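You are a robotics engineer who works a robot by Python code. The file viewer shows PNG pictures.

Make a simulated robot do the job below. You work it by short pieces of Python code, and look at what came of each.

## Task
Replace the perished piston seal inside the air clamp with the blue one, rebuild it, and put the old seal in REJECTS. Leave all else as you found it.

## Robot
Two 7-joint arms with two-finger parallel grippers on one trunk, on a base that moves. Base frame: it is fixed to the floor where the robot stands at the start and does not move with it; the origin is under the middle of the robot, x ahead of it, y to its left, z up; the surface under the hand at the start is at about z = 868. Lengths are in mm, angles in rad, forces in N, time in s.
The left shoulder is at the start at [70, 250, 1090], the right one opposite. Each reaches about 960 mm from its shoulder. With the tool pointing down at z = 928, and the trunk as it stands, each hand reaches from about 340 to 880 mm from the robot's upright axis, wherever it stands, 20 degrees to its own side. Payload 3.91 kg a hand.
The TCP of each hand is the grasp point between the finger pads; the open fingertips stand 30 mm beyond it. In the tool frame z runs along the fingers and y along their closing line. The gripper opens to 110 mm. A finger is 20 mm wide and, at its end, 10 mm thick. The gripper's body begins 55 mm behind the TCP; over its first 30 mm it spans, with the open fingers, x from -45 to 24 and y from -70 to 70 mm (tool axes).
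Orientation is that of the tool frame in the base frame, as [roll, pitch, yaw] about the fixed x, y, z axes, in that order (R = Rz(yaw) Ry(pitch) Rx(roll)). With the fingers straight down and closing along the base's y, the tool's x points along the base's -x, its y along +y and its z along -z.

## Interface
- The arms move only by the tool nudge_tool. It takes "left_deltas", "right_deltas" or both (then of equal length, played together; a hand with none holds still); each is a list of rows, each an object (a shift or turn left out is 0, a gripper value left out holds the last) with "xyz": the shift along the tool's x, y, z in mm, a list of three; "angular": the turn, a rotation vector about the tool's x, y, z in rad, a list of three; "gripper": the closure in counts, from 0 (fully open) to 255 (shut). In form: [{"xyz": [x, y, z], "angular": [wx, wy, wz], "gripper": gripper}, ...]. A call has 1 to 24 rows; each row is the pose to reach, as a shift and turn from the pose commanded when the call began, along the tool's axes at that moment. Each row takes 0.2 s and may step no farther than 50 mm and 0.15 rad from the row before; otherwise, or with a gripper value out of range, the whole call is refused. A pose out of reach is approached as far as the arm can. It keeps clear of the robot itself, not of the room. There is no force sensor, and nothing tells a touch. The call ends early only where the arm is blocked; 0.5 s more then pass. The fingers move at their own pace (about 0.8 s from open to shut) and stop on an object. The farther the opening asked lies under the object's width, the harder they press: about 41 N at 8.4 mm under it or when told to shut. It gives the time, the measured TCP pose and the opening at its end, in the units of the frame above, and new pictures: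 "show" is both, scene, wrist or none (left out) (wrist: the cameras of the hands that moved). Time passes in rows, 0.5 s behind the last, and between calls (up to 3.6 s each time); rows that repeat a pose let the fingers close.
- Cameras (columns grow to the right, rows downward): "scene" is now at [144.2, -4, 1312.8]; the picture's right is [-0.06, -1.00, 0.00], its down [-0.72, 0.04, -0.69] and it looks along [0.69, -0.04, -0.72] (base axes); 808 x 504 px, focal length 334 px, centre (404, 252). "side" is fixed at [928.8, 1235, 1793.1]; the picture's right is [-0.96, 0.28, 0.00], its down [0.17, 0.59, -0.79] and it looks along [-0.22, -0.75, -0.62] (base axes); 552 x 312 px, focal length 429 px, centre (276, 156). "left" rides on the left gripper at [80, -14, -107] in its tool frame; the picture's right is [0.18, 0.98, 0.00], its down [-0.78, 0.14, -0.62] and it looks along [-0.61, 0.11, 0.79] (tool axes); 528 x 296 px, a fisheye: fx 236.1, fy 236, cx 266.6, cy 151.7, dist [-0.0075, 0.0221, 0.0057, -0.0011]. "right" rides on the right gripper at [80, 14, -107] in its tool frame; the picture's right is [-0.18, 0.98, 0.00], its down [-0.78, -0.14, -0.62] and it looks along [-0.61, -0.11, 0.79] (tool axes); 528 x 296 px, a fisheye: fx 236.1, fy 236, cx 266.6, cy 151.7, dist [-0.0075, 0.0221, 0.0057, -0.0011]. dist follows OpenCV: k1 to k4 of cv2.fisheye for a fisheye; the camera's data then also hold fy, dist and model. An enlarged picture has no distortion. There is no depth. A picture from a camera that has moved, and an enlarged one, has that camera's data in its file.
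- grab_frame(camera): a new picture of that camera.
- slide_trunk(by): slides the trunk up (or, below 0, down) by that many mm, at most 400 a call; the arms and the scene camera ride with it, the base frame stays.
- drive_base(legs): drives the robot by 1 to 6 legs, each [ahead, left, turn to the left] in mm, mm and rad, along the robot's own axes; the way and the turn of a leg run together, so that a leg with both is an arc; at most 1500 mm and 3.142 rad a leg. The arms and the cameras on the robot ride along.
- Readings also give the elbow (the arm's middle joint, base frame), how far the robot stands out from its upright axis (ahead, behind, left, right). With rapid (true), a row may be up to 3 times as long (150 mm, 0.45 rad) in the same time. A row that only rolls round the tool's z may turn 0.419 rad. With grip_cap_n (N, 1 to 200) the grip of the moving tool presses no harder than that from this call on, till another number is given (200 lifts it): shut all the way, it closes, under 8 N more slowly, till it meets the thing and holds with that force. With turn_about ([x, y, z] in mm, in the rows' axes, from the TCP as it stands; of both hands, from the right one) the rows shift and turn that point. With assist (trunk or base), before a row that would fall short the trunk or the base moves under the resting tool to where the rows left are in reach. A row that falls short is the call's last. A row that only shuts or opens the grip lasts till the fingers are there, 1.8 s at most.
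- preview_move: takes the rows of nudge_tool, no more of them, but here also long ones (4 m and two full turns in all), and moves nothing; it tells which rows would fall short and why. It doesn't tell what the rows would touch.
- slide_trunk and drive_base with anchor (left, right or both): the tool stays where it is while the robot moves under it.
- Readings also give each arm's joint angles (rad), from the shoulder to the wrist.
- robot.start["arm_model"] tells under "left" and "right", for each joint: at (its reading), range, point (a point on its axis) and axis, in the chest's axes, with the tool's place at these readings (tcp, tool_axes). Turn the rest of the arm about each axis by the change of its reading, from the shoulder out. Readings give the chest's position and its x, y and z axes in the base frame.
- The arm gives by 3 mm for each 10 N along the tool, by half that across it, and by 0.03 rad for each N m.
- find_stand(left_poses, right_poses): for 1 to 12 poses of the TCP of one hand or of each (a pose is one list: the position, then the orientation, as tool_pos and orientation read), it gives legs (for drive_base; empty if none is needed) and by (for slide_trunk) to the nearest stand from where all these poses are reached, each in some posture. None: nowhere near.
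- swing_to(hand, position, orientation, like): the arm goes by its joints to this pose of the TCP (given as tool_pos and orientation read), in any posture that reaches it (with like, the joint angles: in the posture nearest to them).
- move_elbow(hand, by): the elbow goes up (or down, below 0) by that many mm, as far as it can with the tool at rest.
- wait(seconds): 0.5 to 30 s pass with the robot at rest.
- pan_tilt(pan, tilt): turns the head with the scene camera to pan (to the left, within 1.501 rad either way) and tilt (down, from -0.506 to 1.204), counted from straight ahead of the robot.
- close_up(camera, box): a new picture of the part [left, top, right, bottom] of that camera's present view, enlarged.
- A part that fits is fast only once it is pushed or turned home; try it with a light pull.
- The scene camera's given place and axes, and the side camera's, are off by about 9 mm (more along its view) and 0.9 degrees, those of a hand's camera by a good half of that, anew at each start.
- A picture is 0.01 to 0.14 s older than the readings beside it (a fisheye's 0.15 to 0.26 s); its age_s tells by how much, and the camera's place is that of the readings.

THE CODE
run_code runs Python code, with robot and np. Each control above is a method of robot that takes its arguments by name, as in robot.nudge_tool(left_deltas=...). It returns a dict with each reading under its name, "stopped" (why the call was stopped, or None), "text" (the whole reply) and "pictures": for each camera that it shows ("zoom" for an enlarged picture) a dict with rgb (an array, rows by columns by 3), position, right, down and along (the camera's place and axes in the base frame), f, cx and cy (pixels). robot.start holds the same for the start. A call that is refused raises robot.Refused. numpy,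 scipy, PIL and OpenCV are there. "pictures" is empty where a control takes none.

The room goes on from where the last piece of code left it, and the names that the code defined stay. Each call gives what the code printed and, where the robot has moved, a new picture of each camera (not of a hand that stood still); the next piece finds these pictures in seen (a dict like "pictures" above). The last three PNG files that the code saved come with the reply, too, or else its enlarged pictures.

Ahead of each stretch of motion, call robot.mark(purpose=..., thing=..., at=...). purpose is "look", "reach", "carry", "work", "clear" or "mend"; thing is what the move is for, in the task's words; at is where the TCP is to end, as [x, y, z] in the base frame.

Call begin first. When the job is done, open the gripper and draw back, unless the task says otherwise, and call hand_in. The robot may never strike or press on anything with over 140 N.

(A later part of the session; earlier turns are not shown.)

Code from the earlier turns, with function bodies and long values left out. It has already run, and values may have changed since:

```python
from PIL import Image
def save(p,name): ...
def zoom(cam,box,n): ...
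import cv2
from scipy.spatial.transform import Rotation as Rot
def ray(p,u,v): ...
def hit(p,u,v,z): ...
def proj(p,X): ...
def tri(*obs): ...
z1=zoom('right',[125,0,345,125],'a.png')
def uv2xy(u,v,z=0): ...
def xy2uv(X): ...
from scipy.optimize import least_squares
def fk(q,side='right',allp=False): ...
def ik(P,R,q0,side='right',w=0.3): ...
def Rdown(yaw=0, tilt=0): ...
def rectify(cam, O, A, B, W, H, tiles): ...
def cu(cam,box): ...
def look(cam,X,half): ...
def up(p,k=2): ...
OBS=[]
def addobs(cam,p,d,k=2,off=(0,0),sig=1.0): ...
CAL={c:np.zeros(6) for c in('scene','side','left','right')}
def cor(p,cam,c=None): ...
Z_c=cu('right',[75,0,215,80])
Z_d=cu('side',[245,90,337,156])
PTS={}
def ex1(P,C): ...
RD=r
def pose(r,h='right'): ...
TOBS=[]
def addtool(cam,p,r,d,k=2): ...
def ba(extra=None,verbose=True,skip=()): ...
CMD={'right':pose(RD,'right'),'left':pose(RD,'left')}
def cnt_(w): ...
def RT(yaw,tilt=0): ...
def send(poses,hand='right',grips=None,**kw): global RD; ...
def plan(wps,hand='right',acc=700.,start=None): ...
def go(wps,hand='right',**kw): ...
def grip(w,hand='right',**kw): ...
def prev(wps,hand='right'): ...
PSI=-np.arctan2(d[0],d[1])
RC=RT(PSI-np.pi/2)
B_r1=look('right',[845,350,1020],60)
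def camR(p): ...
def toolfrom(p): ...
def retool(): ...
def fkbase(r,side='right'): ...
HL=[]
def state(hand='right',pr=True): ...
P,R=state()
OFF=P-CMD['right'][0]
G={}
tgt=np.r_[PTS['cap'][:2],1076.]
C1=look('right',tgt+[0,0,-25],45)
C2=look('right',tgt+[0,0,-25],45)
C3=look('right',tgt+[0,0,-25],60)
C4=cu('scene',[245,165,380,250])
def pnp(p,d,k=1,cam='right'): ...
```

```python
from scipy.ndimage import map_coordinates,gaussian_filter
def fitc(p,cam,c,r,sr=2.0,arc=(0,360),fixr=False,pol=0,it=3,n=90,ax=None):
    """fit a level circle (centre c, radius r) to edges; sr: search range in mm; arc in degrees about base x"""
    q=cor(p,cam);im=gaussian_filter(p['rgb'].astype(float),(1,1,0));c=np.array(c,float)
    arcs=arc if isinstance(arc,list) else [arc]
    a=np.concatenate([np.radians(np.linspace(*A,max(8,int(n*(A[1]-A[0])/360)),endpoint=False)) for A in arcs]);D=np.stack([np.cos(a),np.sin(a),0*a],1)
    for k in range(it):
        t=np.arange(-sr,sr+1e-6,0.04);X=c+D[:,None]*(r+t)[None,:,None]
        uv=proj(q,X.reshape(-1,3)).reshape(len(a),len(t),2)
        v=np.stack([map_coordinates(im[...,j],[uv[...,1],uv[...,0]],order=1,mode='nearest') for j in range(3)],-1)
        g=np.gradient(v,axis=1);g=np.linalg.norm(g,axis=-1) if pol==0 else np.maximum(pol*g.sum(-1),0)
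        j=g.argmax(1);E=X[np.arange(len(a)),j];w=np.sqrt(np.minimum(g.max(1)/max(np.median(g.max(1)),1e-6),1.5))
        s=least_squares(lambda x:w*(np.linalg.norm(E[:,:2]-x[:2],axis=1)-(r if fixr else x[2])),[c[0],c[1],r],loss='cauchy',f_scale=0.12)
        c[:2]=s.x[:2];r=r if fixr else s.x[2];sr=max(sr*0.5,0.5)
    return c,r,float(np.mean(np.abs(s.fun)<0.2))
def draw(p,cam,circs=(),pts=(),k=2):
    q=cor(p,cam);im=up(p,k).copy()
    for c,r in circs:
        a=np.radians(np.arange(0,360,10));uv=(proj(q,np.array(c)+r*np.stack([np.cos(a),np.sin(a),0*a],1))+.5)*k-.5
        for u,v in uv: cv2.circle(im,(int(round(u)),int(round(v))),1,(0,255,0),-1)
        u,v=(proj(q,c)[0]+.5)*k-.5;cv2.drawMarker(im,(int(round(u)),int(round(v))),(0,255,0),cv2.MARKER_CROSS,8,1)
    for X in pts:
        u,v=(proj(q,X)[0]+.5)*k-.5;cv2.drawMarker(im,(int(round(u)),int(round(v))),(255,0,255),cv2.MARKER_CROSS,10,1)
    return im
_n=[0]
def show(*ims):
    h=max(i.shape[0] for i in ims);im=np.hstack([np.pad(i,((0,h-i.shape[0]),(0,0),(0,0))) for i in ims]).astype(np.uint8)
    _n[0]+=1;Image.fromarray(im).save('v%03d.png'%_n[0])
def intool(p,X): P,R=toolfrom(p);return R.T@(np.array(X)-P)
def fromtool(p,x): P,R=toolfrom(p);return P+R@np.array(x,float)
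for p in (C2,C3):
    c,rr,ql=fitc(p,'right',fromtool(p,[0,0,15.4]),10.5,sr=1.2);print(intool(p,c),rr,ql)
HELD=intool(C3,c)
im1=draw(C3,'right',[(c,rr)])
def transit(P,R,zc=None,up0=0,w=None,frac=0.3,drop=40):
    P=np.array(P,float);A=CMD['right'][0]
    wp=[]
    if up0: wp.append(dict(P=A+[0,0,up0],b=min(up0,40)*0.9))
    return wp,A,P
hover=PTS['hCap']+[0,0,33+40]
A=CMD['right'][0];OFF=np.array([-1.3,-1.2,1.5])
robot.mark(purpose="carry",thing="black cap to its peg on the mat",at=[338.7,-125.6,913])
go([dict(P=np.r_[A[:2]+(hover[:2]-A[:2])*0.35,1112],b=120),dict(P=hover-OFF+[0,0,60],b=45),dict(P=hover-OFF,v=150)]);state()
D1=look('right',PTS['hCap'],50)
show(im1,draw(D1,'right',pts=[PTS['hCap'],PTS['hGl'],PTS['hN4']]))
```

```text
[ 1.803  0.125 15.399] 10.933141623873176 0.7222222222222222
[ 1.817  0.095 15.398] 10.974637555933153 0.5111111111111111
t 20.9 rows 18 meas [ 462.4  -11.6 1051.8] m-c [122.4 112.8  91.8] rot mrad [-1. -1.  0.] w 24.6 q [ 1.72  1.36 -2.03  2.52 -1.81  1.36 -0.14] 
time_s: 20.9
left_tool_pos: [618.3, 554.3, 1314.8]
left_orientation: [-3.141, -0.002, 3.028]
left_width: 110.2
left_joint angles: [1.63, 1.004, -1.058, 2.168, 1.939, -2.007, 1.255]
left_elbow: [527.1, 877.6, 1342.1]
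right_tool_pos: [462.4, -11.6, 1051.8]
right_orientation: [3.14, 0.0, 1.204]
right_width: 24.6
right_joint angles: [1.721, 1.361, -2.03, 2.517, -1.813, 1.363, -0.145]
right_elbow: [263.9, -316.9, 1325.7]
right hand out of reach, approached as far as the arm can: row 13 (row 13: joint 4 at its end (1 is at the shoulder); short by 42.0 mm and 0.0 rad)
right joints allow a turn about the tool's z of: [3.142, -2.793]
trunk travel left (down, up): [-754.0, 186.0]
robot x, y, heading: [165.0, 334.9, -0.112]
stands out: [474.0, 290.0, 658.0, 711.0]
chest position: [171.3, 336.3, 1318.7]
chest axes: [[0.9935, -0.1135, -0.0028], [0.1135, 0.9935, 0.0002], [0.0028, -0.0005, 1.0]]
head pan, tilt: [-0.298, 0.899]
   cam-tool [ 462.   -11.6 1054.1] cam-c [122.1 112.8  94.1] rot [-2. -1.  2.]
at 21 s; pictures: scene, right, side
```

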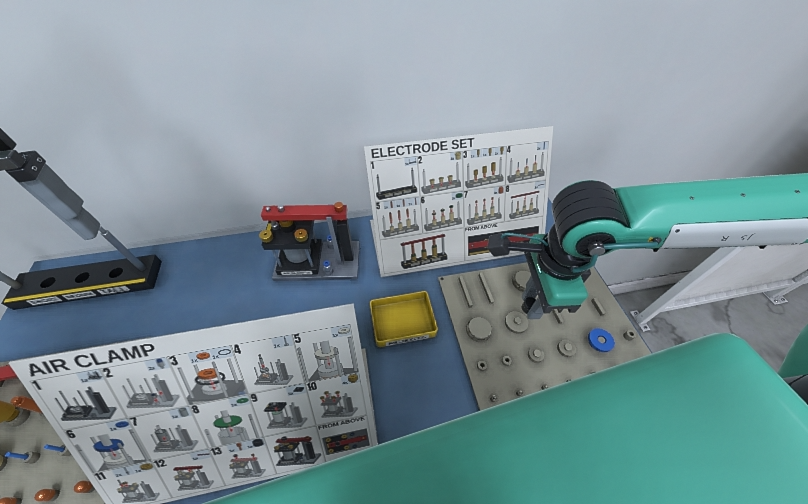

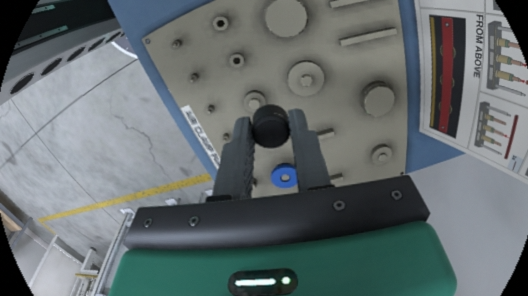

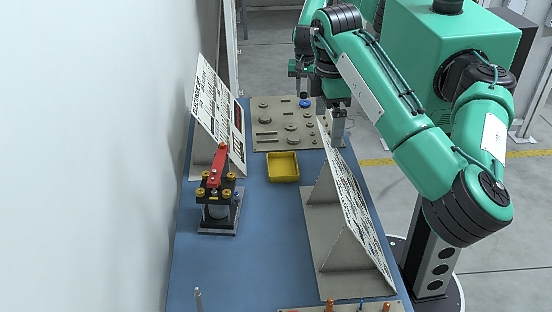

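```python
PTS['hN1']=PTS['hN2']+(PTS['hN2']-PTS['hN4'])/2
ch=np.array(RD['chest position']);Ac=np.array(RD['chest axes']).T;qn=np.array(RD['right_joint angles'])
T_,R_,pp=fk(qn,allp=True);print('shoulder',ch+Ac@pp[1],'wrist',ch+Ac@pp[5],np.linalg.norm(pp[5]-pp[1]))
for j4 in (0.1,0.5,0.8,1.1,2.3,2.5):
    q=qn.copy();q[3]=j4;pp=fk(q,allp=True)[2];print(j4,np.linalg.norm(pp[5]-pp[1]).round(0),end='; ')
print()
CC=PTS['cap'].copy()
def zz(P,z): return np.r_[np.array(P)[:2],z]
TT=[('N1 hov',zz(PTS['hN1'],965),RC),('N2 hov',zz(PTS['hN2'],965),RC),('N4 hov',zz(PTS['hN4'],965),RC),('OP hov',zz(PTS['hOP'],1000),RC),('OP',zz(PTS['hOP'],915),RC),('blue tilt',zz(PTS['hBlue'],960),RT(PSI-np.pi*.75,-0.42)),('D2 tilt',zz(PTS['hD2'],1020),RT(PSI-np.pi/2,-0.4)),
('cl hi',zz(CC,1170),RC),('cl nut',zz(PTS['nBL'],1025),RC),('cl seal',zz(CC,955)+[-5,-10,0],RT(PSI-np.pi*.75,-0.42)),('cl barrel',zz(CC,975),RT(PSI-np.pi/2,-0.4))]
for dz,du,dv in [(0,0,0),(80,0,0),(120,0,0),(170,0,0),(60,-30,60),(100,0,60)]:
    c2=ch+uv2xy(du,dv,dz);print('dz,du,dv',dz,du,dv)
    for n,P,R in TT:
        q,e,m=ik(Ac.T@(P-c2),Ac.T@R,qn);print('   %-10s err %.1f marg %.2f'%(n,e,m),q.round(2))
```

```text
shoulder [ 208.378   79.441 1318.765] wrist [ 458.326  -11.431 1244.789] 276.0623713106789
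0.1 771.0; 0.5 756.0; 0.8 725.0; 1.1 677.0; 2.3 352.0; 2.5 282.0; 
dz,du,dv 0 0 0
   N1 hov     err 33.0 marg 0.00 [ 0.88  1.08 -1.6   2.51 -2.18  1.49  0.15]
   N2 hov     err 33.9 marg 0.00 [ 0.78  1.31 -1.51  2.51 -2.16  1.35 -0.06]
   N4 hov     err 9.5 marg 0.00 [ 0.49  1.71 -1.31  2.51 -2.18  1.01 -0.33]
   OP hov     err 0.0 marg 0.22 [ 0.71  2.08 -1.49  2.29 -1.75  0.79 -1.01]
   OP         err 0.0 marg 0.34 [ 0.59  1.88 -1.58  2.17 -1.98  0.65 -0.82]
   blue tilt  err 0.0 marg 0.26 [ 0.55  1.94 -1.49  2.25 -1.94  0.26 -0.04]
   D2 tilt    err 0.0 marg 0.13 [ 0.87  1.37 -1.25  2.38 -1.8   1.04 -0.34]
   cl hi      err 0.0 marg 0.41 [ 1.74  0.01 -1.76  1.08 -1.33  1.49 -0.27]
   cl nut     err 0.0 marg 0.23 [ 1.44 -0.17 -1.67  0.68 -1.59  1.43 -0.46]
   cl seal    err 0.0 marg 0.59 [ 1.31  0.19 -1.71  1.36 -2.09  1.03  0.8 ]
   cl barrel  err 0.0 marg 0.59 [ 1.28  0.19 -1.57  1.22 -1.7   1.05 -0.31]
dz,du,dv 80 0 0
   N1 hov     err 0.0 marg 0.06 [ 0.61  1.08 -1.57  2.46 -2.52  1.41  0.14]
   N2 hov     err 0.0 marg 0.05 [ 0.37  1.24 -1.33  2.46 -2.52  1.32 -0.02]
   N4 hov     err 0.0 marg 0.12 [ 0.07  1.55 -1.07  2.39 -2.43  0.98 -0.21]
   OP hov     err 0.0 marg 0.33 [ 0.58  1.9  -1.56  2.18 -1.97  0.65 -0.83]
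   OP         err 0.0 marg 0.49 [ 0.17  1.7  -1.33  2.02 -2.17  0.51 -0.61]
   blue tilt  err 0.0 marg 0.40 [ 0.76  1.76 -1.8   2.11 -2.31  0.23  0.25]
   D2 tilt    err 0.0 marg 0.24 [ 0.61  1.28 -1.19  2.27 -1.98  0.95 -0.38]
   cl hi      err 0.0 marg 0.41 [ 1.6   0.01 -1.74  1.08 -1.47  1.44 -0.26]
   cl nut     err 0.0 marg 0.17 [ 1.31 -0.23 -1.63  0.52 -1.7   1.35 -0.54]
   cl seal    err 0.0 marg 0.55 [ 1.19  0.15 -1.72  1.23 -2.17  0.94  0.77]
   cl barrel  err 0.0 marg 0.54 [ 1.16  0.14 -1.56  1.09 -1.76  0.97 -0.39]
dz,du,dv 120 0 0
   N1 hov     err 0.0 marg 0.15 [ 0.52  1.05 -1.55  2.36 -2.59  1.36  0.11]
   N2 hov     err 0.0 marg 0.15 [ 0.43  1.2  -1.46  2.36 -2.58  1.24  0.  ]
   N4 hov     err 0.0 marg 0.21 [ 0.    1.46 -1.05  2.3  -2.49  0.97 -0.22]
   OP hov     err 0.0 marg 0.40 [ 0.6   1.8  -1.64  2.11 -2.06  0.61 -0.76]
   OP         err 0.0 marg 0.58 [ 0.03  1.61 -1.22  1.93 -2.23  0.5  -0.58]
   blue tilt  err 0.0 marg 0.28 [ 0.81  1.66 -1.92  2.03 -2.58  0.19  0.52]
   D2 tilt    err 0.0 marg 0.31 [ 0.85  1.26 -1.55  2.2  -2.04  0.8  -0.33]
   cl hi      err 0.0 marg 0.41 [ 1.53  0.01 -1.73  1.06 -1.53  1.41 -0.26]
   cl nut     err 0.0 marg 0.10 [ 1.24 -0.31 -1.61  0.36 -1.74  1.3  -0.63]
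   cl seal    err 0.0 marg 0.52 [ 1.13  0.12 -1.73  1.14 -2.2   0.88  0.74]
   cl barrel  err 0.0 marg 0.51 [ 1.1   0.11 -1.56  1.   -1.77  0.92 -0.45]
dz,du,dv 170 0 0
   N1 hov     err 0.0 marg 0.21 [ 0.44  1.   -1.53  2.23 -2.65  1.28  0.08]
   N2 hov     err 0.0 marg 0.23 [ 0.26  1.13 -1.34  2.23 -2.64  1.19 -0.06]
   N4 hov     err 0.0 marg 0.31 [ 0.24  1.38 -1.35  2.18 -2.55  0.91 -0.18]
   OP hov     err 0.0 marg 0.50 [ 0.23  1.69 -1.38  2.01 -2.18  0.52 -0.62]
   OP         err 0.0 marg 0.60 [-0.07  1.49 -1.12  1.81 -2.26  0.5  -0.61]
   blue tilt  err 0.0 marg 0.22 [-0.93  1.45 -0.16  1.91 -2.48  0.21  0.33]
   D2 tilt    err 0.0 marg 0.42 [ 0.53  1.18 -1.29  2.1  -2.1   0.81 -0.41]
   cl hi      err 0.0 marg 0.40 [ 1.43 -0.01 -1.71  1.02 -1.61  1.38 -0.28]
   cl nut     err 7.6 marg 0.00 [ 1.16 -0.4  -1.57  0.13 -1.79  1.2  -0.75]
   cl seal    err 0.0 marg 0.47 [ 1.05  0.07 -1.74  1.   -2.22  0.8   0.69]
   cl barrel  err 0.0 marg 0.45 [ 1.03  0.05 -1.55  0.86 -1.77  0.87 -0.55]
dz,du,dv 60 -30 60
   N1 hov     err 0.0 marg 0.06 [ 0.65  1.28 -1.5   2.45 -2.39  1.28 -0.03]
   N2 hov     err 0.0 marg 0.09 [ 0.25  1.43 -1.09  2.42 -2.34  1.18 -0.21]
   N4 hov     err 0.0 marg 0.21 [ 0.17  1.7  -1.1   2.3  -2.2   0.83 -0.42]
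   OP hov     err 0.0 marg 0.48 [ 0.47  1.93 -1.4   2.03 -1.65  0.63 -1.14]
   OP         err 0.0 marg 0.62 [ 0.12  1.76 -1.22  1.89 -1.79  0.48 -1.  ]
   blue tilt  err 0.0 marg 0.53 [ 0.69  1.8  -1.64  1.98 -1.46  0.25 -0.57]
   D2 tilt    err 0.0 marg 0.33 [ 0.59  1.4  -1.09  2.18 -1.75  0.93 -0.62]
   cl hi      err 0.0 marg 0.53 [ 1.64  0.13 -1.75  1.11 -1.43  1.45 -0.34]
   cl nut     err 0.0 marg 0.31 [ 1.35 -0.09 -1.65  0.64 -1.65  1.36 -0.57]
   cl seal    err 0.0 marg 0.67 [ 1.21  0.27 -1.68  1.28 -2.12  0.93  0.66]
   cl barrel  err 0.0 marg 0.65 [ 1.19  0.25 -1.53  1.13 -1.7   1.   -0.49]
dz,du,dv 100 0 60
   N1 hov     err 0.0 marg 0.10 [ 0.32  1.24 -1.31  2.41 -2.54  1.27 -0.04]
   N2 hov     err 0.0 marg 0.13 [ 0.27  1.4  -1.27  2.39 -2.51  1.11 -0.13]
   N4 hov     err 0.0 marg 0.24 [ 0.12  1.64 -1.19  2.27 -2.38  0.77 -0.31]
   OP hov     err 0.0 marg 0.50 [ 0.72  1.89 -1.7   2.01 -1.8   0.61 -1.1 ]
   OP         err 0.0 marg 0.66 [ 0.07  1.69 -1.27  1.85 -1.93  0.39 -0.89]
   blue tilt  err 0.0 marg 0.57 [ 0.18  1.75 -1.35  1.94 -1.18  0.03 -0.84]
   D2 tilt    err 0.0 marg 0.32 [ 0.57  1.41 -1.22  2.19 -1.86  0.81 -0.58]
   cl hi      err 0.0 marg 0.56 [ 1.58  0.16 -1.76  1.24 -1.5   1.4  -0.25]
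   cl nut     err 0.0 marg 0.36 [ 1.3  -0.04 -1.67  0.77 -1.7   1.32 -0.47]
   cl seal    err 0.0 marg 0.65 [ 1.14  0.28 -1.7   1.31 -2.22  0.91  0.73]
   cl barrel  err 0.0 marg 0.67 [ 1.12  0.27 -1.55  1.18 -1.77  0.95 -0.44]
at 21 s; pictures: none, as the robot has not moved
```

```python
for dz,du,dv in [(70,0,130),(90,0,130),(60,-15,160)]:
    c2=ch+uv2xy(du,dv,dz);print('dz,du,dv',dz,du,dv)
    for n,P,R in TT+[('blue t90',zz(PTS['hBlue'],960),RT(PSI-np.pi*.5,-0.42)),('blue t45',zz(PTS['hBlue'],960),RT(PSI-np.pi*.25,-0.42)),('seal t45',zz(CC,955),RT(PSI-np.pi*.25,-0.42)),('blue t+45',zz(PTS['hBlue'],960),RT(PSI-np.pi*1.25,-0.42)),('seal t225',zz(CC,955),RT(PSI-np.pi*1.25,-0.42))]:
        q,e,m=ik(Ac.T@(P-c2),Ac.T@R,qn);pp=fk(q,allp=True)[2];print('   %-10s err %.1f marg %.2f'%(n,e,m),q.round(2),xy2uv(c2+Ac@pp[3]).round(0))
```

```text
dz,du,dv 70 0 130
   N1 hov     err 0.0 marg 0.07 [ 0.08  1.5  -1.04  2.44 -2.44  1.08 -0.17] [ 239. -144. 1343.]
   N2 hov     err 0.0 marg 0.13 [ 0.14  1.64 -1.15  2.38 -2.38  0.89 -0.25] [ 232. -147. 1400.]
   N4 hov     err 0.0 marg 0.31 [ 0.7   1.81 -1.69  2.21 -2.13  0.7  -0.67] [ 175. -146. 1444.]
   OP hov     err 0.0 marg 0.60 [ 0.84  1.96 -1.73  1.87 -1.53  0.69 -1.45] [ 122. -135. 1475.]
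   OP         err 0.0 marg 0.78 [ 0.34  1.77 -1.51  1.73 -1.48  0.41 -1.41] [ 206. -146. 1443.]
   blue tilt  err 0.0 marg 0.69 [ 0.4   1.83 -1.52  1.82 -0.37  0.23 -1.67] [ 193. -142. 1466.]
   D2 tilt    err 0.0 marg 0.35 [ 0.23  1.59 -0.86  2.16 -1.59  0.76 -0.86] [ 240. -146. 1385.]
   cl hi      err 0.0 marg 0.59 [ 1.65  0.33 -1.77  1.39 -1.46  1.41 -0.27] [ 580.  177. 1416.]
   cl nut     err 0.0 marg 0.56 [ 1.37  0.16 -1.7   1.03 -1.66  1.33 -0.42] [ 579.  242. 1306.]
   cl seal    err 0.0 marg 0.66 [ 1.15  0.46 -1.64  1.48 -2.21  0.95  0.68] [ 536.  124. 1237.]
   cl barrel  err 0.0 marg 0.85 [ 1.14  0.44 -1.53  1.35 -1.74  0.99 -0.46] [ 537.  129. 1237.]
   blue t90   err 0.0 marg 0.80 [ 0.45  1.76 -1.44  1.67 -0.7   0.67 -2.06] [ 203. -146. 1441.]
   blue t45   err 0.0 marg 0.54 [ 0.38  1.68 -1.25  1.61 -1.07  1.   -2.46] [ 222. -148. 1413.]
   seal t45   err 0.0 marg 0.71 [ 1.16  0.31 -1.54  1.04 -1.43  1.23 -1.47] [ 551.  182. 1235.]
   blue t+45  err 0.0 marg 0.21 [ 0.65  1.77 -1.66  2.06 -2.66  0.74  2.05] [ 187. -147. 1435.]
   seal t225  err 0.0 marg 0.54 [ 1.29  0.14 -1.85  1.2  -2.08  1.43  2.26] [ 571.  250. 1272.]
dz,du,dv 90 0 130
   N1 hov     err 0.0 marg 0.12 [ 0.06  1.46 -1.05  2.39 -2.47  1.07 -0.18] [ 238. -142. 1346.]
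   N2 hov     err 0.0 marg 0.18 [ 0.09  1.6  -1.12  2.34 -2.42  0.88 -0.25] [ 234. -147. 1402.]
   N4 hov     err 0.0 marg 0.34 [ 0.52  1.76 -1.57  2.17 -2.18  0.65 -0.6 ] [ 197. -147. 1457.]
   OP hov     err 0.0 marg 0.66 [ 0.47  1.91 -1.53  1.84 -1.44  0.52 -1.46] [ 172. -136. 1510.]
   OP         err 0.0 marg 0.82 [ 0.08  1.73 -1.3   1.69 -1.45  0.35 -1.41] [ 227. -145. 1452.]
   blue tilt  err 0.0 marg 0.72 [ 0.4   1.79 -1.53  1.79 -0.3   0.21 -1.75] [ 200. -145. 1469.]
   D2 tilt    err 0.0 marg 0.39 [ 0.24  1.55 -0.89  2.13 -1.62  0.74 -0.86] [ 243. -145. 1389.]
   cl hi      err 0.0 marg 0.61 [ 1.61  0.33 -1.77  1.38 -1.5   1.4  -0.27] [ 581.  177. 1422.]
   cl nut     err 0.0 marg 0.55 [ 1.33  0.15 -1.69  1.   -1.69  1.31 -0.44] [ 576.  247. 1312.]
   cl seal    err 0.0 marg 0.64 [ 1.12  0.45 -1.65  1.45 -2.22  0.92  0.67] [ 533.  128. 1247.]
   cl barrel  err 0.0 marg 0.83 [ 1.11  0.43 -1.51  1.31 -1.76  0.97 -0.48] [ 533.  134. 1244.]
   blue t90   err 0.0 marg 0.84 [ 0.33  1.72 -1.37  1.64 -0.65  0.64 -2.11] [ 215. -147. 1449.]
   blue t45   err 0.0 marg 0.53 [ 0.26  1.64 -1.15  1.58 -1.06  0.98 -2.48] [ 230. -147. 1420.]
   seal t45   err 0.0 marg 0.69 [ 1.13  0.29 -1.53  0.99 -1.45  1.21 -1.51] [ 547.  190. 1243.]
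   blue t+45  err 0.0 marg 0.16 [ 0.64  1.73 -1.67  2.03 -2.7   0.73  2.1 ] [ 198. -148. 1441.]
   seal t225  err 0.0 marg 0.53 [ 1.25  0.13 -1.84  1.15 -2.11  1.41  2.25] [ 566.  254. 1277.]
dz,du,dv 60 -15 160
   N1 hov     err 0.0 marg 0.11 [ 0.12  1.59 -1.05  2.41 -2.34  0.99 -0.25] [ 221. -117. 1370.]
   N2 hov     err 0.0 marg 0.18 [ 0.28  1.71 -1.25  2.33 -2.26  0.83 -0.38] [ 206. -117. 1414.]
   N4 hov     err 0.0 marg 0.37 [ 0.75  1.84 -1.68  2.14 -1.98  0.71 -0.84] [ 149. -114. 1441.]
   OP hov     err 0.0 marg 0.62 [ 0.71  1.94 -1.61  1.78 -1.38  0.69 -1.58] [ 125. -105. 1474.]
   OP         err 0.0 marg 0.79 [ 0.13  1.77 -1.3   1.64 -1.24  0.42 -1.62] [ 207. -114. 1440.]
   blue tilt  err 0.0 marg 0.73 [ 0.37  1.83 -1.46  1.74 -0.34  0.32 -1.68] [ 181. -112. 1458.]
   D2 tilt    err 0.0 marg 0.42 [ 0.29  1.63 -0.88  2.09 -1.45  0.77 -1.  ] [ 220. -117. 1389.]
   cl hi      err 0.0 marg 0.58 [ 1.67  0.38 -1.77  1.38 -1.45  1.42 -0.34] [ 561.  187. 1411.]
   cl nut     err 0.0 marg 0.61 [ 1.38  0.21 -1.7   1.04 -1.65  1.33 -0.47] [ 565.  253. 1303.]
   cl seal    err 0.0 marg 0.70 [ 1.15  0.52 -1.61  1.49 -2.16  0.94  0.6 ] [ 515.  133. 1233.]
   cl barrel  err 0.0 marg 0.89 [ 1.25  0.49 -1.66  1.34 -1.6   0.92 -0.52] [ 530.  143. 1262.]
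   blue t90   err 0.0 marg 0.81 [ 0.42  1.75 -1.38  1.57 -0.66  0.76 -2.11] [ 192. -116. 1428.]
   blue t45   err 0.0 marg 0.48 [ 0.42  1.66 -1.24  1.51 -1.04  1.09 -2.52] [ 209. -118. 1397.]
   seal t45   err 0.0 marg 0.75 [ 1.19  0.35 -1.57  1.02 -1.38  1.24 -1.53] [ 538.  197. 1238.]
   blue t+45  err 0.0 marg 0.35 [ 0.93  1.8  -1.83  2.   -2.52  0.72  1.85] [ 149. -117. 1418.]
   seal t225  err 0.0 marg 0.58 [ 1.31  0.2  -1.84  1.22 -2.07  1.42  2.22] [ 557.  255. 1271.]
at 21 s; pictures: none, as the robot has not moved
```

```python
M1=cu('right',[160,0,280,120]);M2=cu('right',[260,0,420,160]);M3=cu('right',[255,110,400,200])
show(up(M1));show(up(M2))
robot.mark(purpose="mend",thing="stand from which the mat's front holders are in reach",at=[462,-12,1053])
r=robot.slide_trunk(by=90,anchor='right');print(r['text'])
r=robot.drive_base(legs=[[-5,160,0]],anchor='right');print(r['text']);RD=r
P,R=toolfrom(robot.grab_frame(camera='right')['pictures']['right']);print(P,Rot.from_matrix(R@RC.T).as_rotvec()*1000)
```

```text
time_s: 22.9
left_tool_pos: [618.7, 555.6, 1403.6]
left_orientation: [-3.141, -0.002, 3.028]
left_width: 110.2
left_joint angles: [1.63, 1.005, -1.056, 2.166, 1.941, -2.009, 1.253]
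left_elbow: [529.6, 878.8, 1431.5]
right_tool_pos: [462.2, -11.2, 1052.1]
right_orientation: [3.14, 0.0, 1.204]
right_width: 24.6
right_joint angles: [1.569, 1.267, -2.189, 2.417, -2.066, 1.175, -0.066]
right_elbow: [297.0, -309.5, 1398.0]
trunk travel left (down, up): [-844.0, 96.0]
robot x, y, heading: [165.0, 334.9, -0.112]
stands out: [474.0, 290.0, 658.0, 704.0]
chest position: [170.9, 335.2, 1407.5]
chest axes: [[0.9935, -0.1135, -0.0029], [0.1135, 0.9935, 0.0002], [0.0028, -0.0005, 1.0]]
head pan, tilt: [-0.298, 0.899]
time_s: 26.6
left_tool_pos: [632.6, 716.0, 1403.7]
left_orientation: [-3.141, -0.004, 3.03]
left_width: 110.2
left_joint angles: [1.632, 1.004, -1.056, 2.164, 1.941, -2.009, 1.253]
left_elbow: [539.1, 1038.9, 1431.3]
right_tool_pos: [463.1, -10.9, 1054.2]
right_orientation: [3.14, 0.0, 1.205]
right_width: 24.6
right_joint angles: [1.581, 1.67, -2.1, 2.213, -1.904, 1.161, -0.707]
right_elbow: [153.5, -157.3, 1399.5]
trunk travel left (down, up): [-843.0, 97.0]
robot x, y, heading: [181.2, 500.6, -0.11]
stands out: [474.0, 290.0, 657.0, 724.0]
chest position: [184.7, 495.2, 1407.9]
chest axes: [[0.9938, -0.1111, -0.0027], [0.1111, 0.9938, 0.0005], [0.0027, -0.0008, 1.0]]
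head pan, tilt: [-0.298, 0.899]
[ 465.118  -11.149 1054.736] [ 0.891 -2.453  4.681]
at 27 s; pictures: scene, left, side, v002.png, v003.png
```

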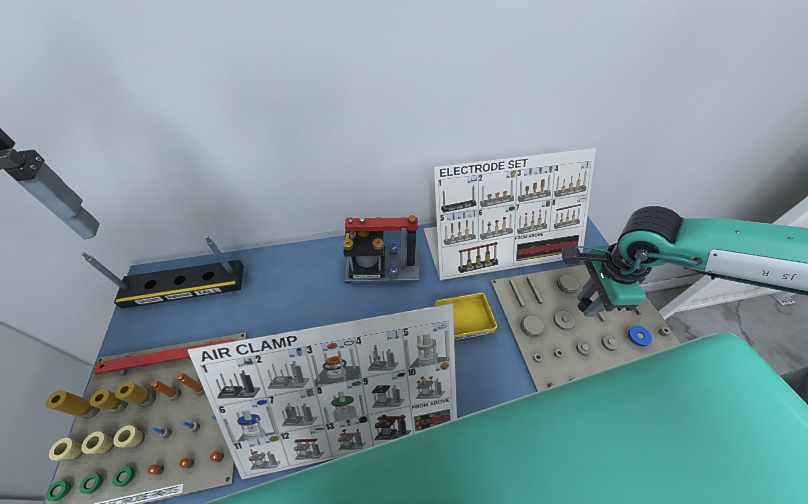

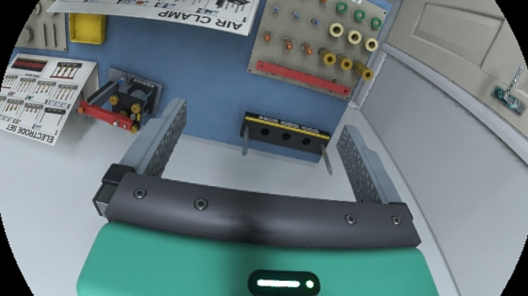

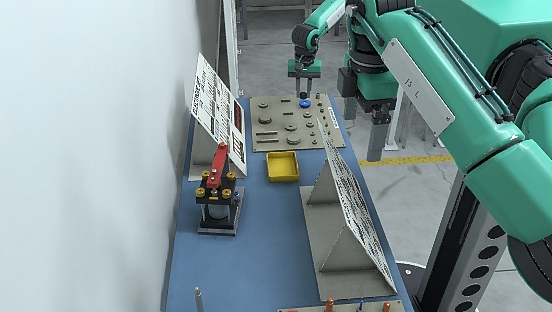

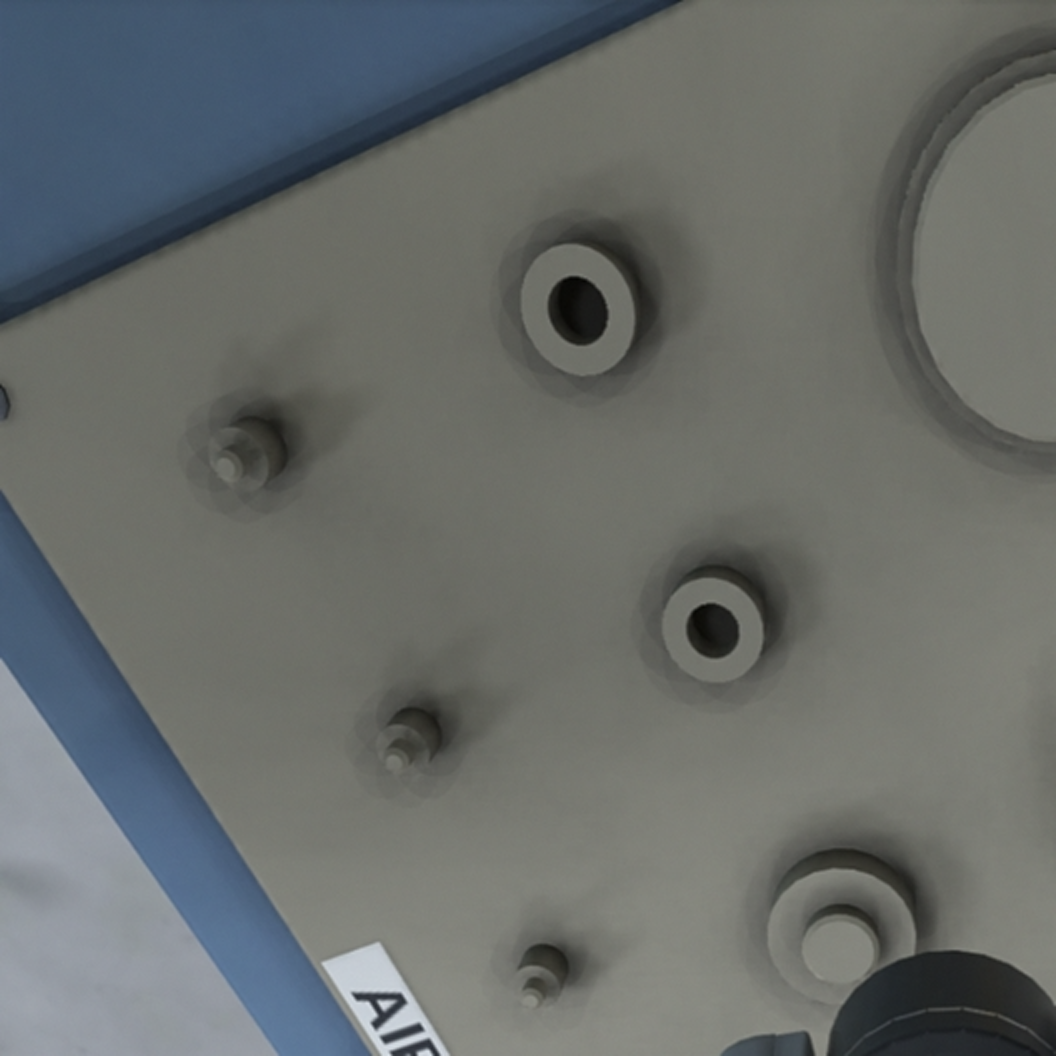

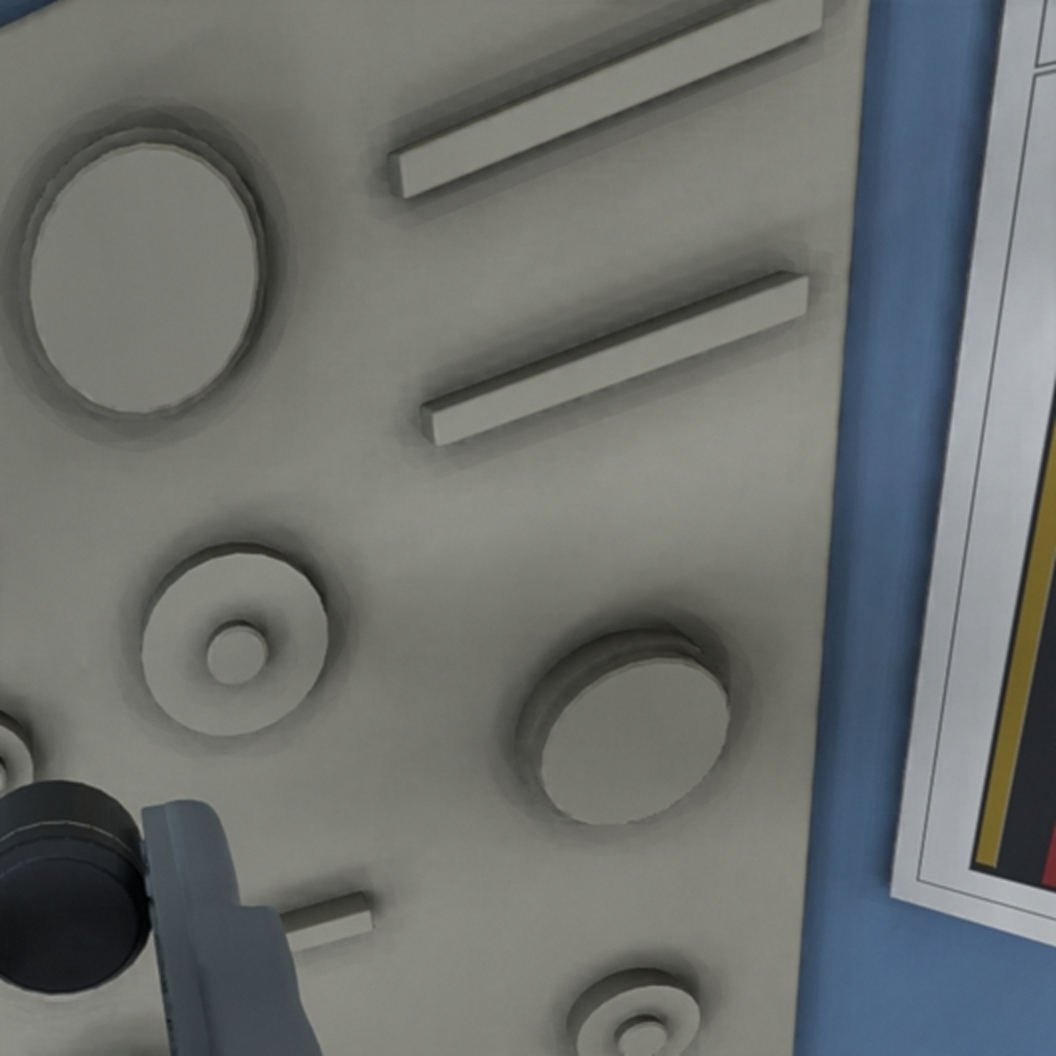

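```python
CMD['right']=(np.array([463.5,-11.,1054.]),pose(RD)[1])
def go(wps,hand='right',**kw):
    ps,gs=plan(wps,hand)
    if len(ps)>24: raise Exception('too long %d'%len(ps))
    P0,R0=CMD[hand]
    rows=[{'xyz':[float(a) for a in R0.T@(P-P0)],'angular':[float(a) for a in Rot.from_matrix(R0.T@R).as_rotvec()]} for P,R in ps]
    t=robot.preview_move(**{hand+'_deltas':rows})['text']
    if 'every row is in reach' not in t: raise Exception(t)
    return send(ps,hand,gs,**kw)
addobs('right',M1,dict(hN1=(228,467),hN2=(395,762),hN3=(531,997),hS2=(578,310),hS1=(713,630),hO=(840,950)))
addobs('right',M2,dict(hD2=(145,277),hG=(236,654),hD1=(635,741),hPist=(643,1037)))
addobs('right',z1,dict(hN1=(505,39)),k=1,sig=1.5)
robot.mark(purpose="carry",thing="black cap to its peg on the mat",at=[338.7,-125.6,913])
go([dict(P=hover+[0,0,45],R=RC,b=40),dict(P=hover,v=150)]);state()
D1=look('right',PTS['hCap'],50)
show(draw(C2,'right',[(fromtool(C2,HELD),10.9)]),draw(D1,'right',pts=[PTS['hCap'],PTS['hGl'],PTS['hN4']]))
```

```text
t 29.2 rows 7 meas [ 340.2 -124.6  962.4] m-c [1.5 1.  0.9] rot mrad [-1. -1.  1.] w 24.6 q [ 1.42  1.88 -2.24  1.97 -1.91  0.81 -1.11] 
   cam-tool [ 340.9 -124.2  962.8] cam-c [2.2 1.4 1.3] rot [ 0. -2.  5.]
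at 29 s; pictures: scene, right, side
```

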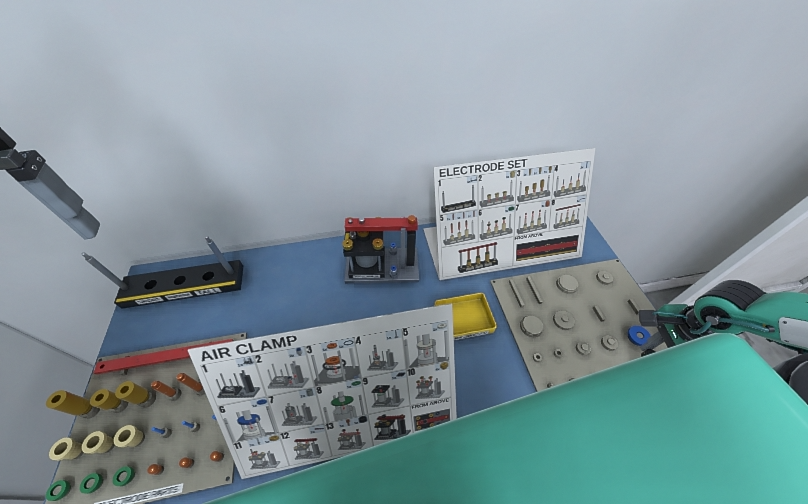

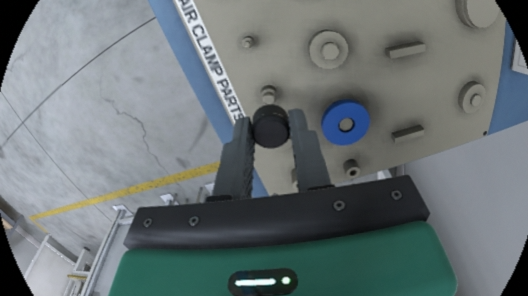

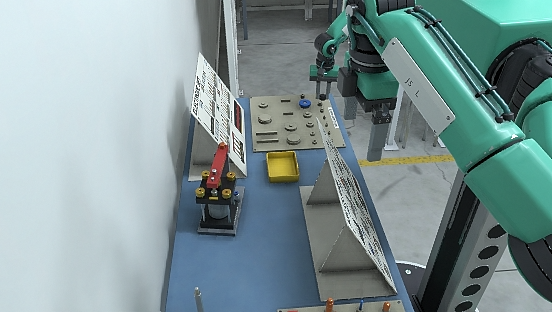

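```python
def show(*ims):
    h=max(i.shape[0] for i in ims);im=np.hstack([np.pad(i,((0,h-i.shape[0]),(0,0),(0,0))) for i in ims]).astype(np.uint8)
    if im.shape[1]>1700:
        for i in ims: show(i)
        return
    _n[0]+=1;Image.fromarray(im).save('v%03d.png'%_n[0])
D2=cu('right',[230,25,380,175])
show(draw(C2,'right',[(fromtool(C2,HELD),10.9)]));show(draw(D1,'right',pts=[PTS['hCap'],PTS['hGl'],PTS['hN4']]));show(draw(D2,'right',pts=[PTS[n] for n in('hCap','hN4','hW','hBlue','hGP')]))
```

```text
at 29 s; pictures: v005.png, v006.png, v007.png
```

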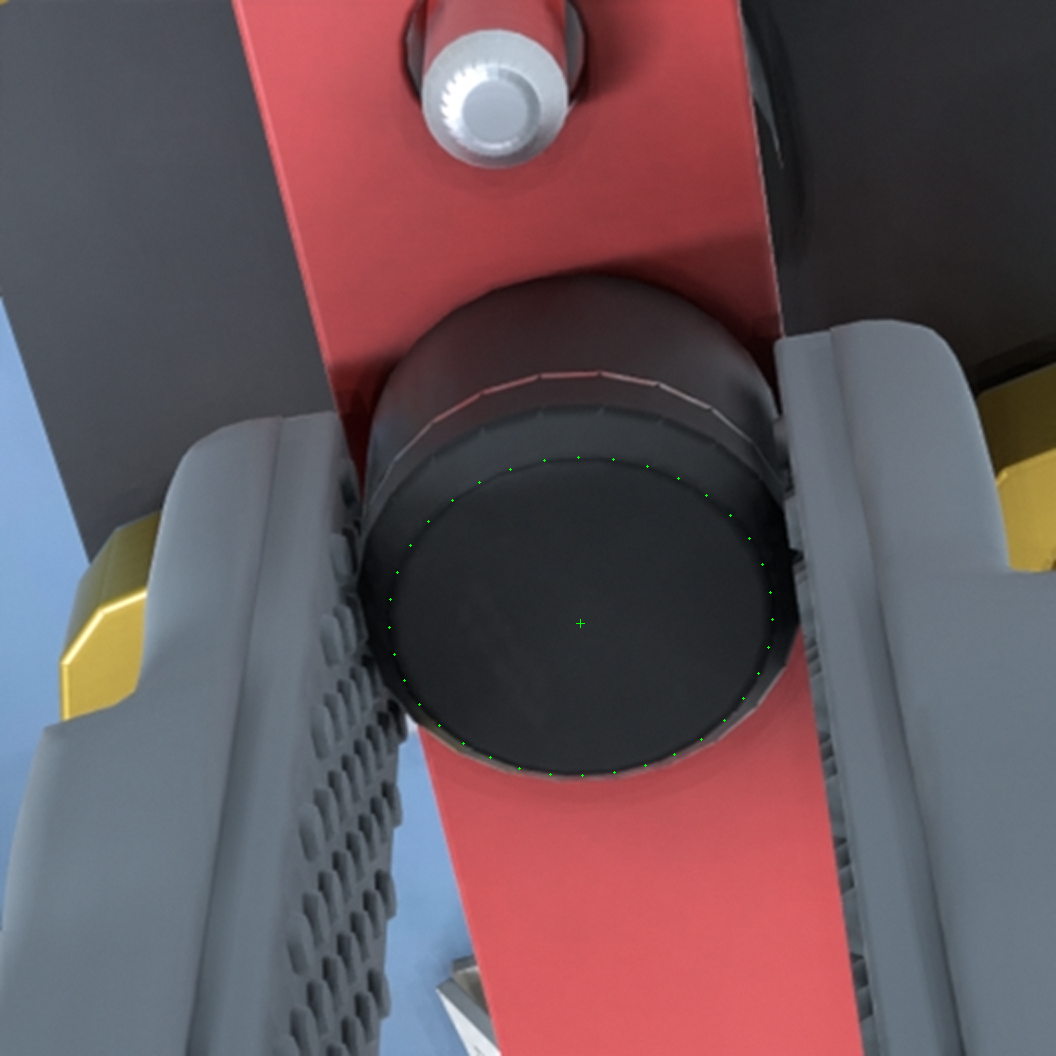

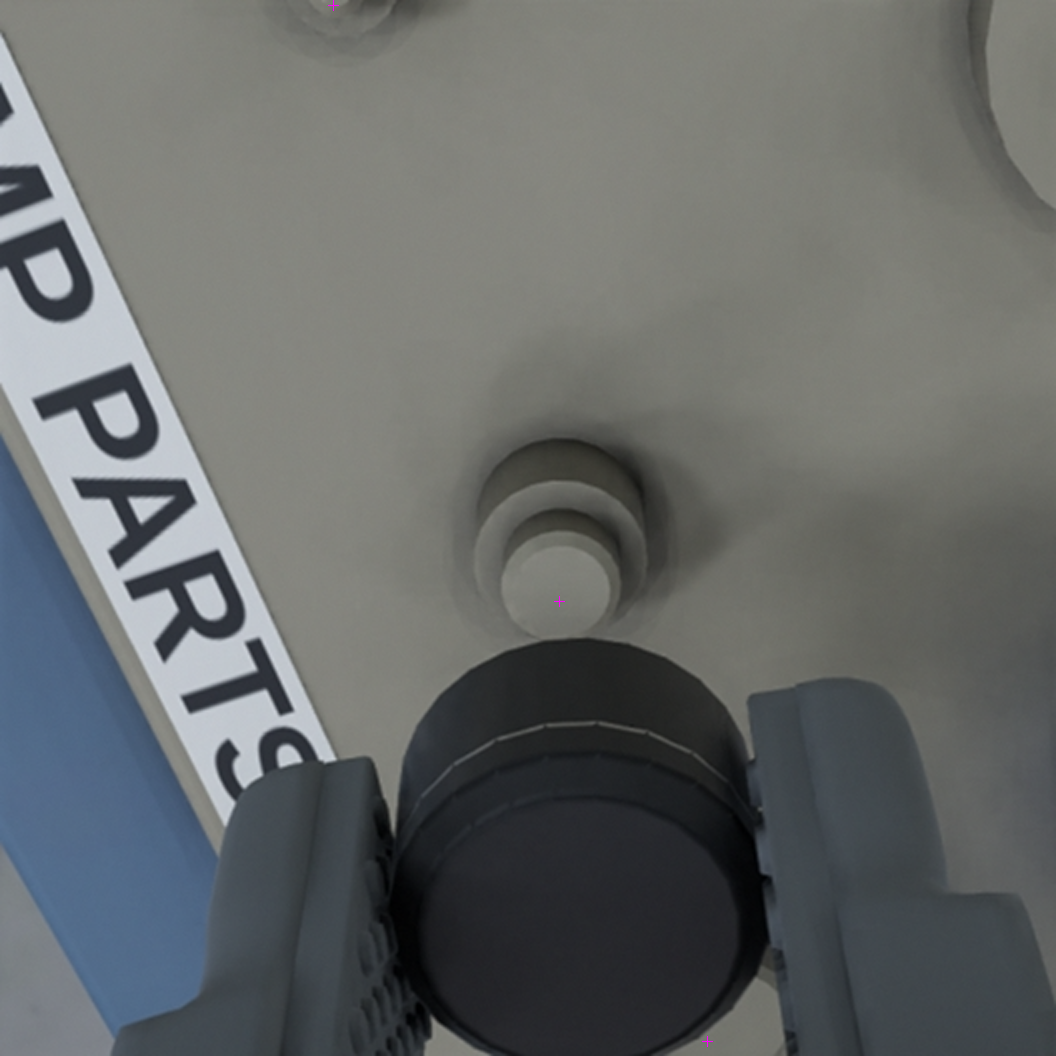

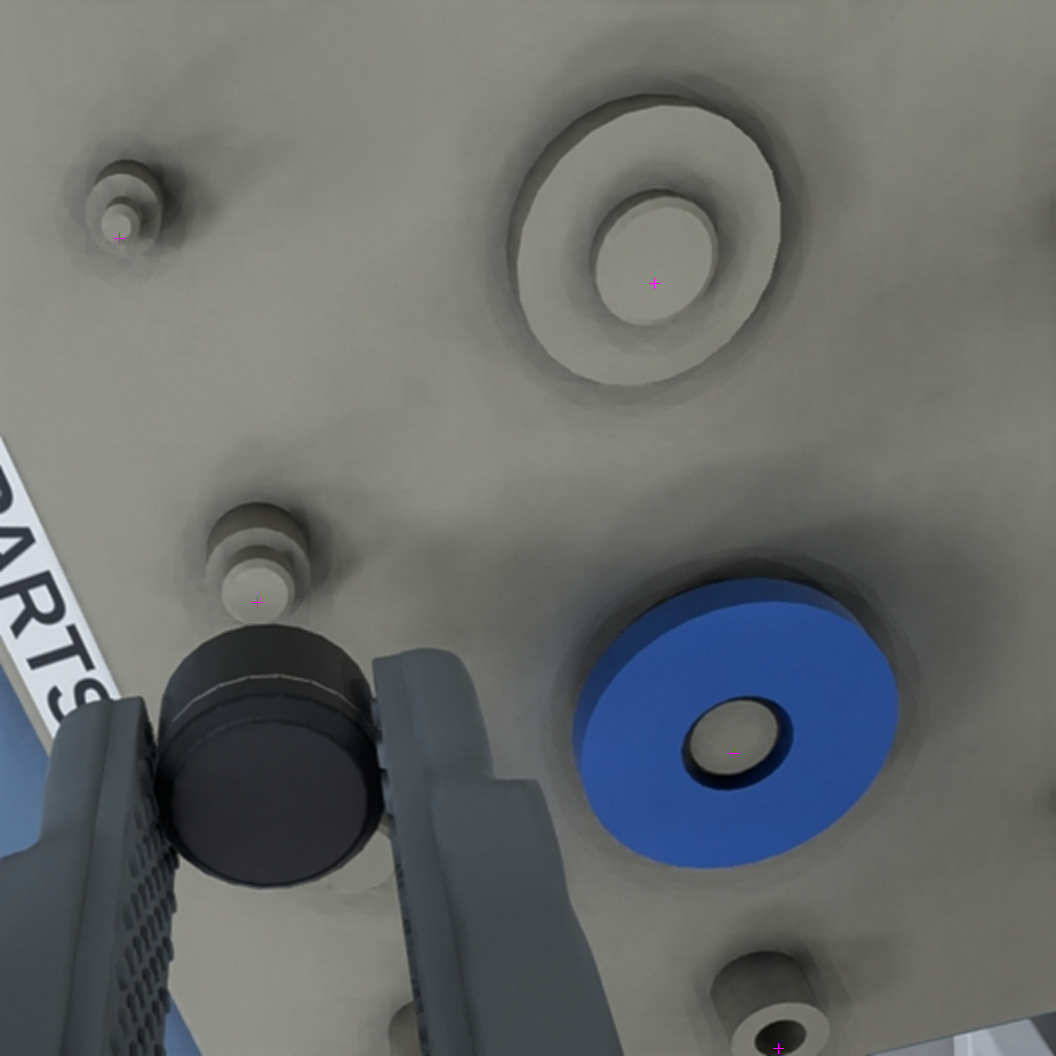

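```python
from scipy.sparse import lil_matrix
def ba(extra=None,verbose=True,sp=1.2,sr=2.5):
    cnt={}
    for o in OBS: cnt[o[2]]=cnt.get(o[2],0)+1
    names=sorted(n for n in cnt if cnt[n]>=2)
    cams=list(CAL)
    for n in names:
        if n not in PTS: PTS[n]=tri(*[(cor(o[1],o[0]),o[3],o[4]) for o in OBS if o[2]==n])[0]
    groups={}
    for o in OBS:
        if o[2] in names: groups.setdefault((o[0],id(o[1])),[]).append(o)
    G_=list(groups.items());names=names+['fing'];n3=24+3*len(names);idx={n:i for i,n in enumerate(names)}
    keys=[];kid=[]
    for (c,_),g in G_:
        k=(c,tuple(np.round(g[0][1]['position'],2)))
        if k not in keys: keys.append(k)
        kid.append(keys.index(k))
    pre=[(cams.index(c),camR(g[0][1]),np.array(g[0][1]['position'],float),np.array([idx[o[2]] for o in g]),np.array([[o[3],o[4]] for o in g]),np.array([o[5] for o in g])[:,None],g[0][1]) for (c,_),g in G_]
    x0=np.r_[np.concatenate([CAL[c] for c in cams]),np.concatenate([PTS[n] for n in names]),np.zeros(6*len(keys))]
    def f(x,det=False):
        Cc=x[:24].reshape(4,6);Pp=x[24:n3].reshape(-1,3);DN=x[n3:].reshape(-1,6)
        res=[];D=[]
        for j,(ci,Rm,pos,ii,uv,sg,p) in enumerate(pre):
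            c=Cc[ci]+DN[kid[j]];X=(Pp[ii]-pos-Rm@c[:3])@(Rm@cv2.Rodrigues(c[3:]/1000)[0])
            e=X[:,:2]/X[:,2:]*p['f']+[p['cx'],p['cy']]-uv;res.append((e/sg).ravel())
            if det: D.append((cams[ci],{names[i]:tuple(float(a) for a in ee.round(1)) for i,ee,s_ in zip(ii,e,sg) if np.linalg.norm(ee)>2*s_},round(float(np.sqrt((e**2).mean())),2),(Rm@DN[kid[j]][:3]).round(1),(Rm@DN[kid[j]][3:]).round(1)))
        for k,dn in zip(keys,DN): res.append(dn/(np.array([.02]*6) if k[0]=='side' else np.array([sp]*3+[sr]*3)))
        C=dict(zip(cams,Cc));P=dict(zip(names,Pp));w,dy,zt=P['fing'];te=[]
        for c,p,P_,R_,wd,sx,sy,u,v in TOBS:
            e=proj(cor(p,c,C[c]),P_+R_@np.array([sx*w,sy*(wd/2+dy),zt]))[0]-[u,v];res.append(e/(1.0 if c=='right' else 6));te.append(e.round(1))
        if det: D.append(te)
        res.append((P['fing']-[10,.3,30])/[.7,.7,.4])
        for c in cams:
            s=(6,10) if c in('scene','side') else (3.5,6)
            res.append(np.r_[C[c][:3]/s[0],C[c][3:]/s[1]])
        if extra: res.append(np.array(extra(P,C)))
        return D if det else np.concatenate(res)
    s=least_squares(f,x0,loss='soft_l1',f_scale=2,max_nfev=20)
    for i,c in enumerate(cams): CAL[c]=s.x[6*i:6*i+6].copy()
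    for i,n in enumerate(names): PTS[n]=s.x[24+3*i:27+3*i].copy()
    if verbose:
        for d in f(s.x,True): print(d)
        cov=np.linalg.inv(s.jac.T@s.jac)
        for i,c in enumerate(cams): print(c,CAL[c],'sd',np.sqrt(np.diag(cov))[6*i:6*i+6].round(1))
addobs('right',D2,dict(hN4=(120,227),hW=(654,260),hCap=(256,594),hBlue=(734,738),hGP=(780,1040)))
addobs('right',D1,dict(hCap=(560,593)))
addobs('right',C3,dict(nFL=(70.5,62),nBR=(437.5,308),gp=(249,140.5),lFL=(162,64.5)),k=1)
addobs('right',C2,dict(gp=(497,110),cap=(580,623)))
def ex1(P,C):
    r=[]
    for grp in (['nFL','nFR','nBL','nBR'],['lFL','lFR','lBL','lBR'],['bFL','bFR','bBR'],['sBL','sBR','sFL'],['hN1','hN2','hN3','hN4'],['hS1','hS2'],['tFL','tFR','tBL']):
        z=np.array([P[n][2] for n in grp]);r+=list((z-z.mean())/0.2)
    return r
import time;t0=time.time();ba(ex1);print(time.time()-t0)
for n in ['fing','cap','op','gp','nFL','lFL','sBL','hCap','hN4','hW','hBlue','hGP','hOP','hGl','hG','hD1','hD2']: print(n,PTS[n].round(1))
```

```text
('scene', {}, 0.44, array([-0.4,  0.1,  0.2]), array([-0.2,  1.2,  0.6]))
('side', {'lFL': (-2.3, -0.1)}, 0.73, array([ 0., -0., -0.]), array([-0., -0., -0.]))
('side', {}, 0.63, array([ 0., -0., -0.]), array([-0., -0., -0.]))
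('right', {}, 0.63, array([0.7, 0.3, 0.6]), array([ 0.9, -0.1, -0.8]))
('right', {}, 0.58, array([ 0.5, -0.4, -0.2]), array([-0.7, -0.5, -0.4]))
('scene', {'lFR': (3.9, -1.9)}, 1.82, array([ 0.4, -0.1,  0.2]), array([-0. , -0.5, -0.7]))
('scene', {'lFR': (-1.7, 3.3), 'tFR': (3.9, -7.8)}, 2.38, array([ 0.2,  0.1, -0.6]), array([ 0.4, -0.1, -0.8]))
('scene', {}, 0.99, array([-0.4,  0.1,  0.2]), array([-0.2,  1.2,  0.6]))
('scene', {'hD1': (2.0, -0.0)}, 0.67, array([-0.4,  0.1,  0.2]), array([-0.2,  1.2,  0.6]))
('right', {}, 0.61, array([0.7, 0.3, 0.6]), array([ 0.9, -0.1, -0.8]))
('side', {}, 0.36, array([ 0., -0., -0.]), array([-0., -0., -0.]))
('scene', {}, 0.37, array([ 0.3,  0.3, -0.1]), array([ 0.6, -0. ,  0.4]))
('right', {}, 0.54, array([ 0.9,  2.2, -1.3]), array([1.8, 0.5, 0.3]))
('scene', {}, 0.3, array([-0.5,  0.1,  0.1]), array([0.1, 1. , 0.6]))
('right', {}, 0.23, array([0.1, 0.1, 0.8]), array([-1.9, -1.3, -2.3]))
('right', {}, 0.51, array([0.1, 0.1, 0.8]), array([-1.9, -1.3, -2.3]))
('right', {}, 0.46, array([-0.2, -1.3, -0.1]), array([-0.8, -0.2, -1. ]))
('right', {}, 0.69, array([-0.2, -1.3, -0.1]), array([-0.8, -0.2, -1. ]))
('right', {}, 0.84, array([-0.8, -1. ,  0.1]), array([-0.5, -0.7,  0.5]))
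('right', {}, 0.26, array([-0.7,  0.2, -0.1]), array([0.2, 0.6, 0.3]))
[array([0.1, 0.5]), array([-0.1,  0.9]), array([0. , 0.5]), array([ 0.4, -0.9]), array([0.9, 0.5]), array([-1.3, -0.5]), array([-1.4, -0.7]), array([ 0.1, -0.9]), array([-0.6, -0.7]), array([-0.3, -0.6]), array([-0.2, -1. ])]
scene [ -1.193   4.008  -2.147  -8.125   0.155 -12.808] sd [1.3 1.4 1.1 2.4 2.  1.7]
side [-0.51   0.945  2.948  4.847  0.682  6.653] sd [2.4 2.  2.7 1.4 1.7 1.9]
left [ 0. -0. -0. -0. -0. -0.] sd [3.5 3.5 3.5 6.  6.  6. ]
right [-2.736 -1.904 -5.193  0.692  1.416 -2.067] sd [0.3 0.4 0.7 2.1 1.9 1.2]
12.020538568496704
fing [ 9.6  0.4 30. ]
cap [ 839.6  336.1 1058.4]
op [ 797.5  226.1 1054.5]
gp [ 849.4  361.4 1048.5]
nFL [ 819.   383.2 1009.6]
lFL [ 841.3  378.6 1040.7]
sBL [657.9  41.6 868. ]
hCap [ 338.2 -127.7  885.2]
hN4 [348.2 -76.9 881.9]
hW [ 404.3 -115.   883.1]
hBlue [ 389.7 -187.3  884.8]
hGP [ 375.7 -255.3  883.8]
hOP [ 315.1 -234.9  888.1]
hGl [ 326.8 -176.9  884.6]
hG [493.2 -53.9 883.4]
hD1 [ 574.  -131.5  882.9]
hD2 [510.7  30.1 884.6]
at 29 s; pictures: none, as the robot has not moved
```

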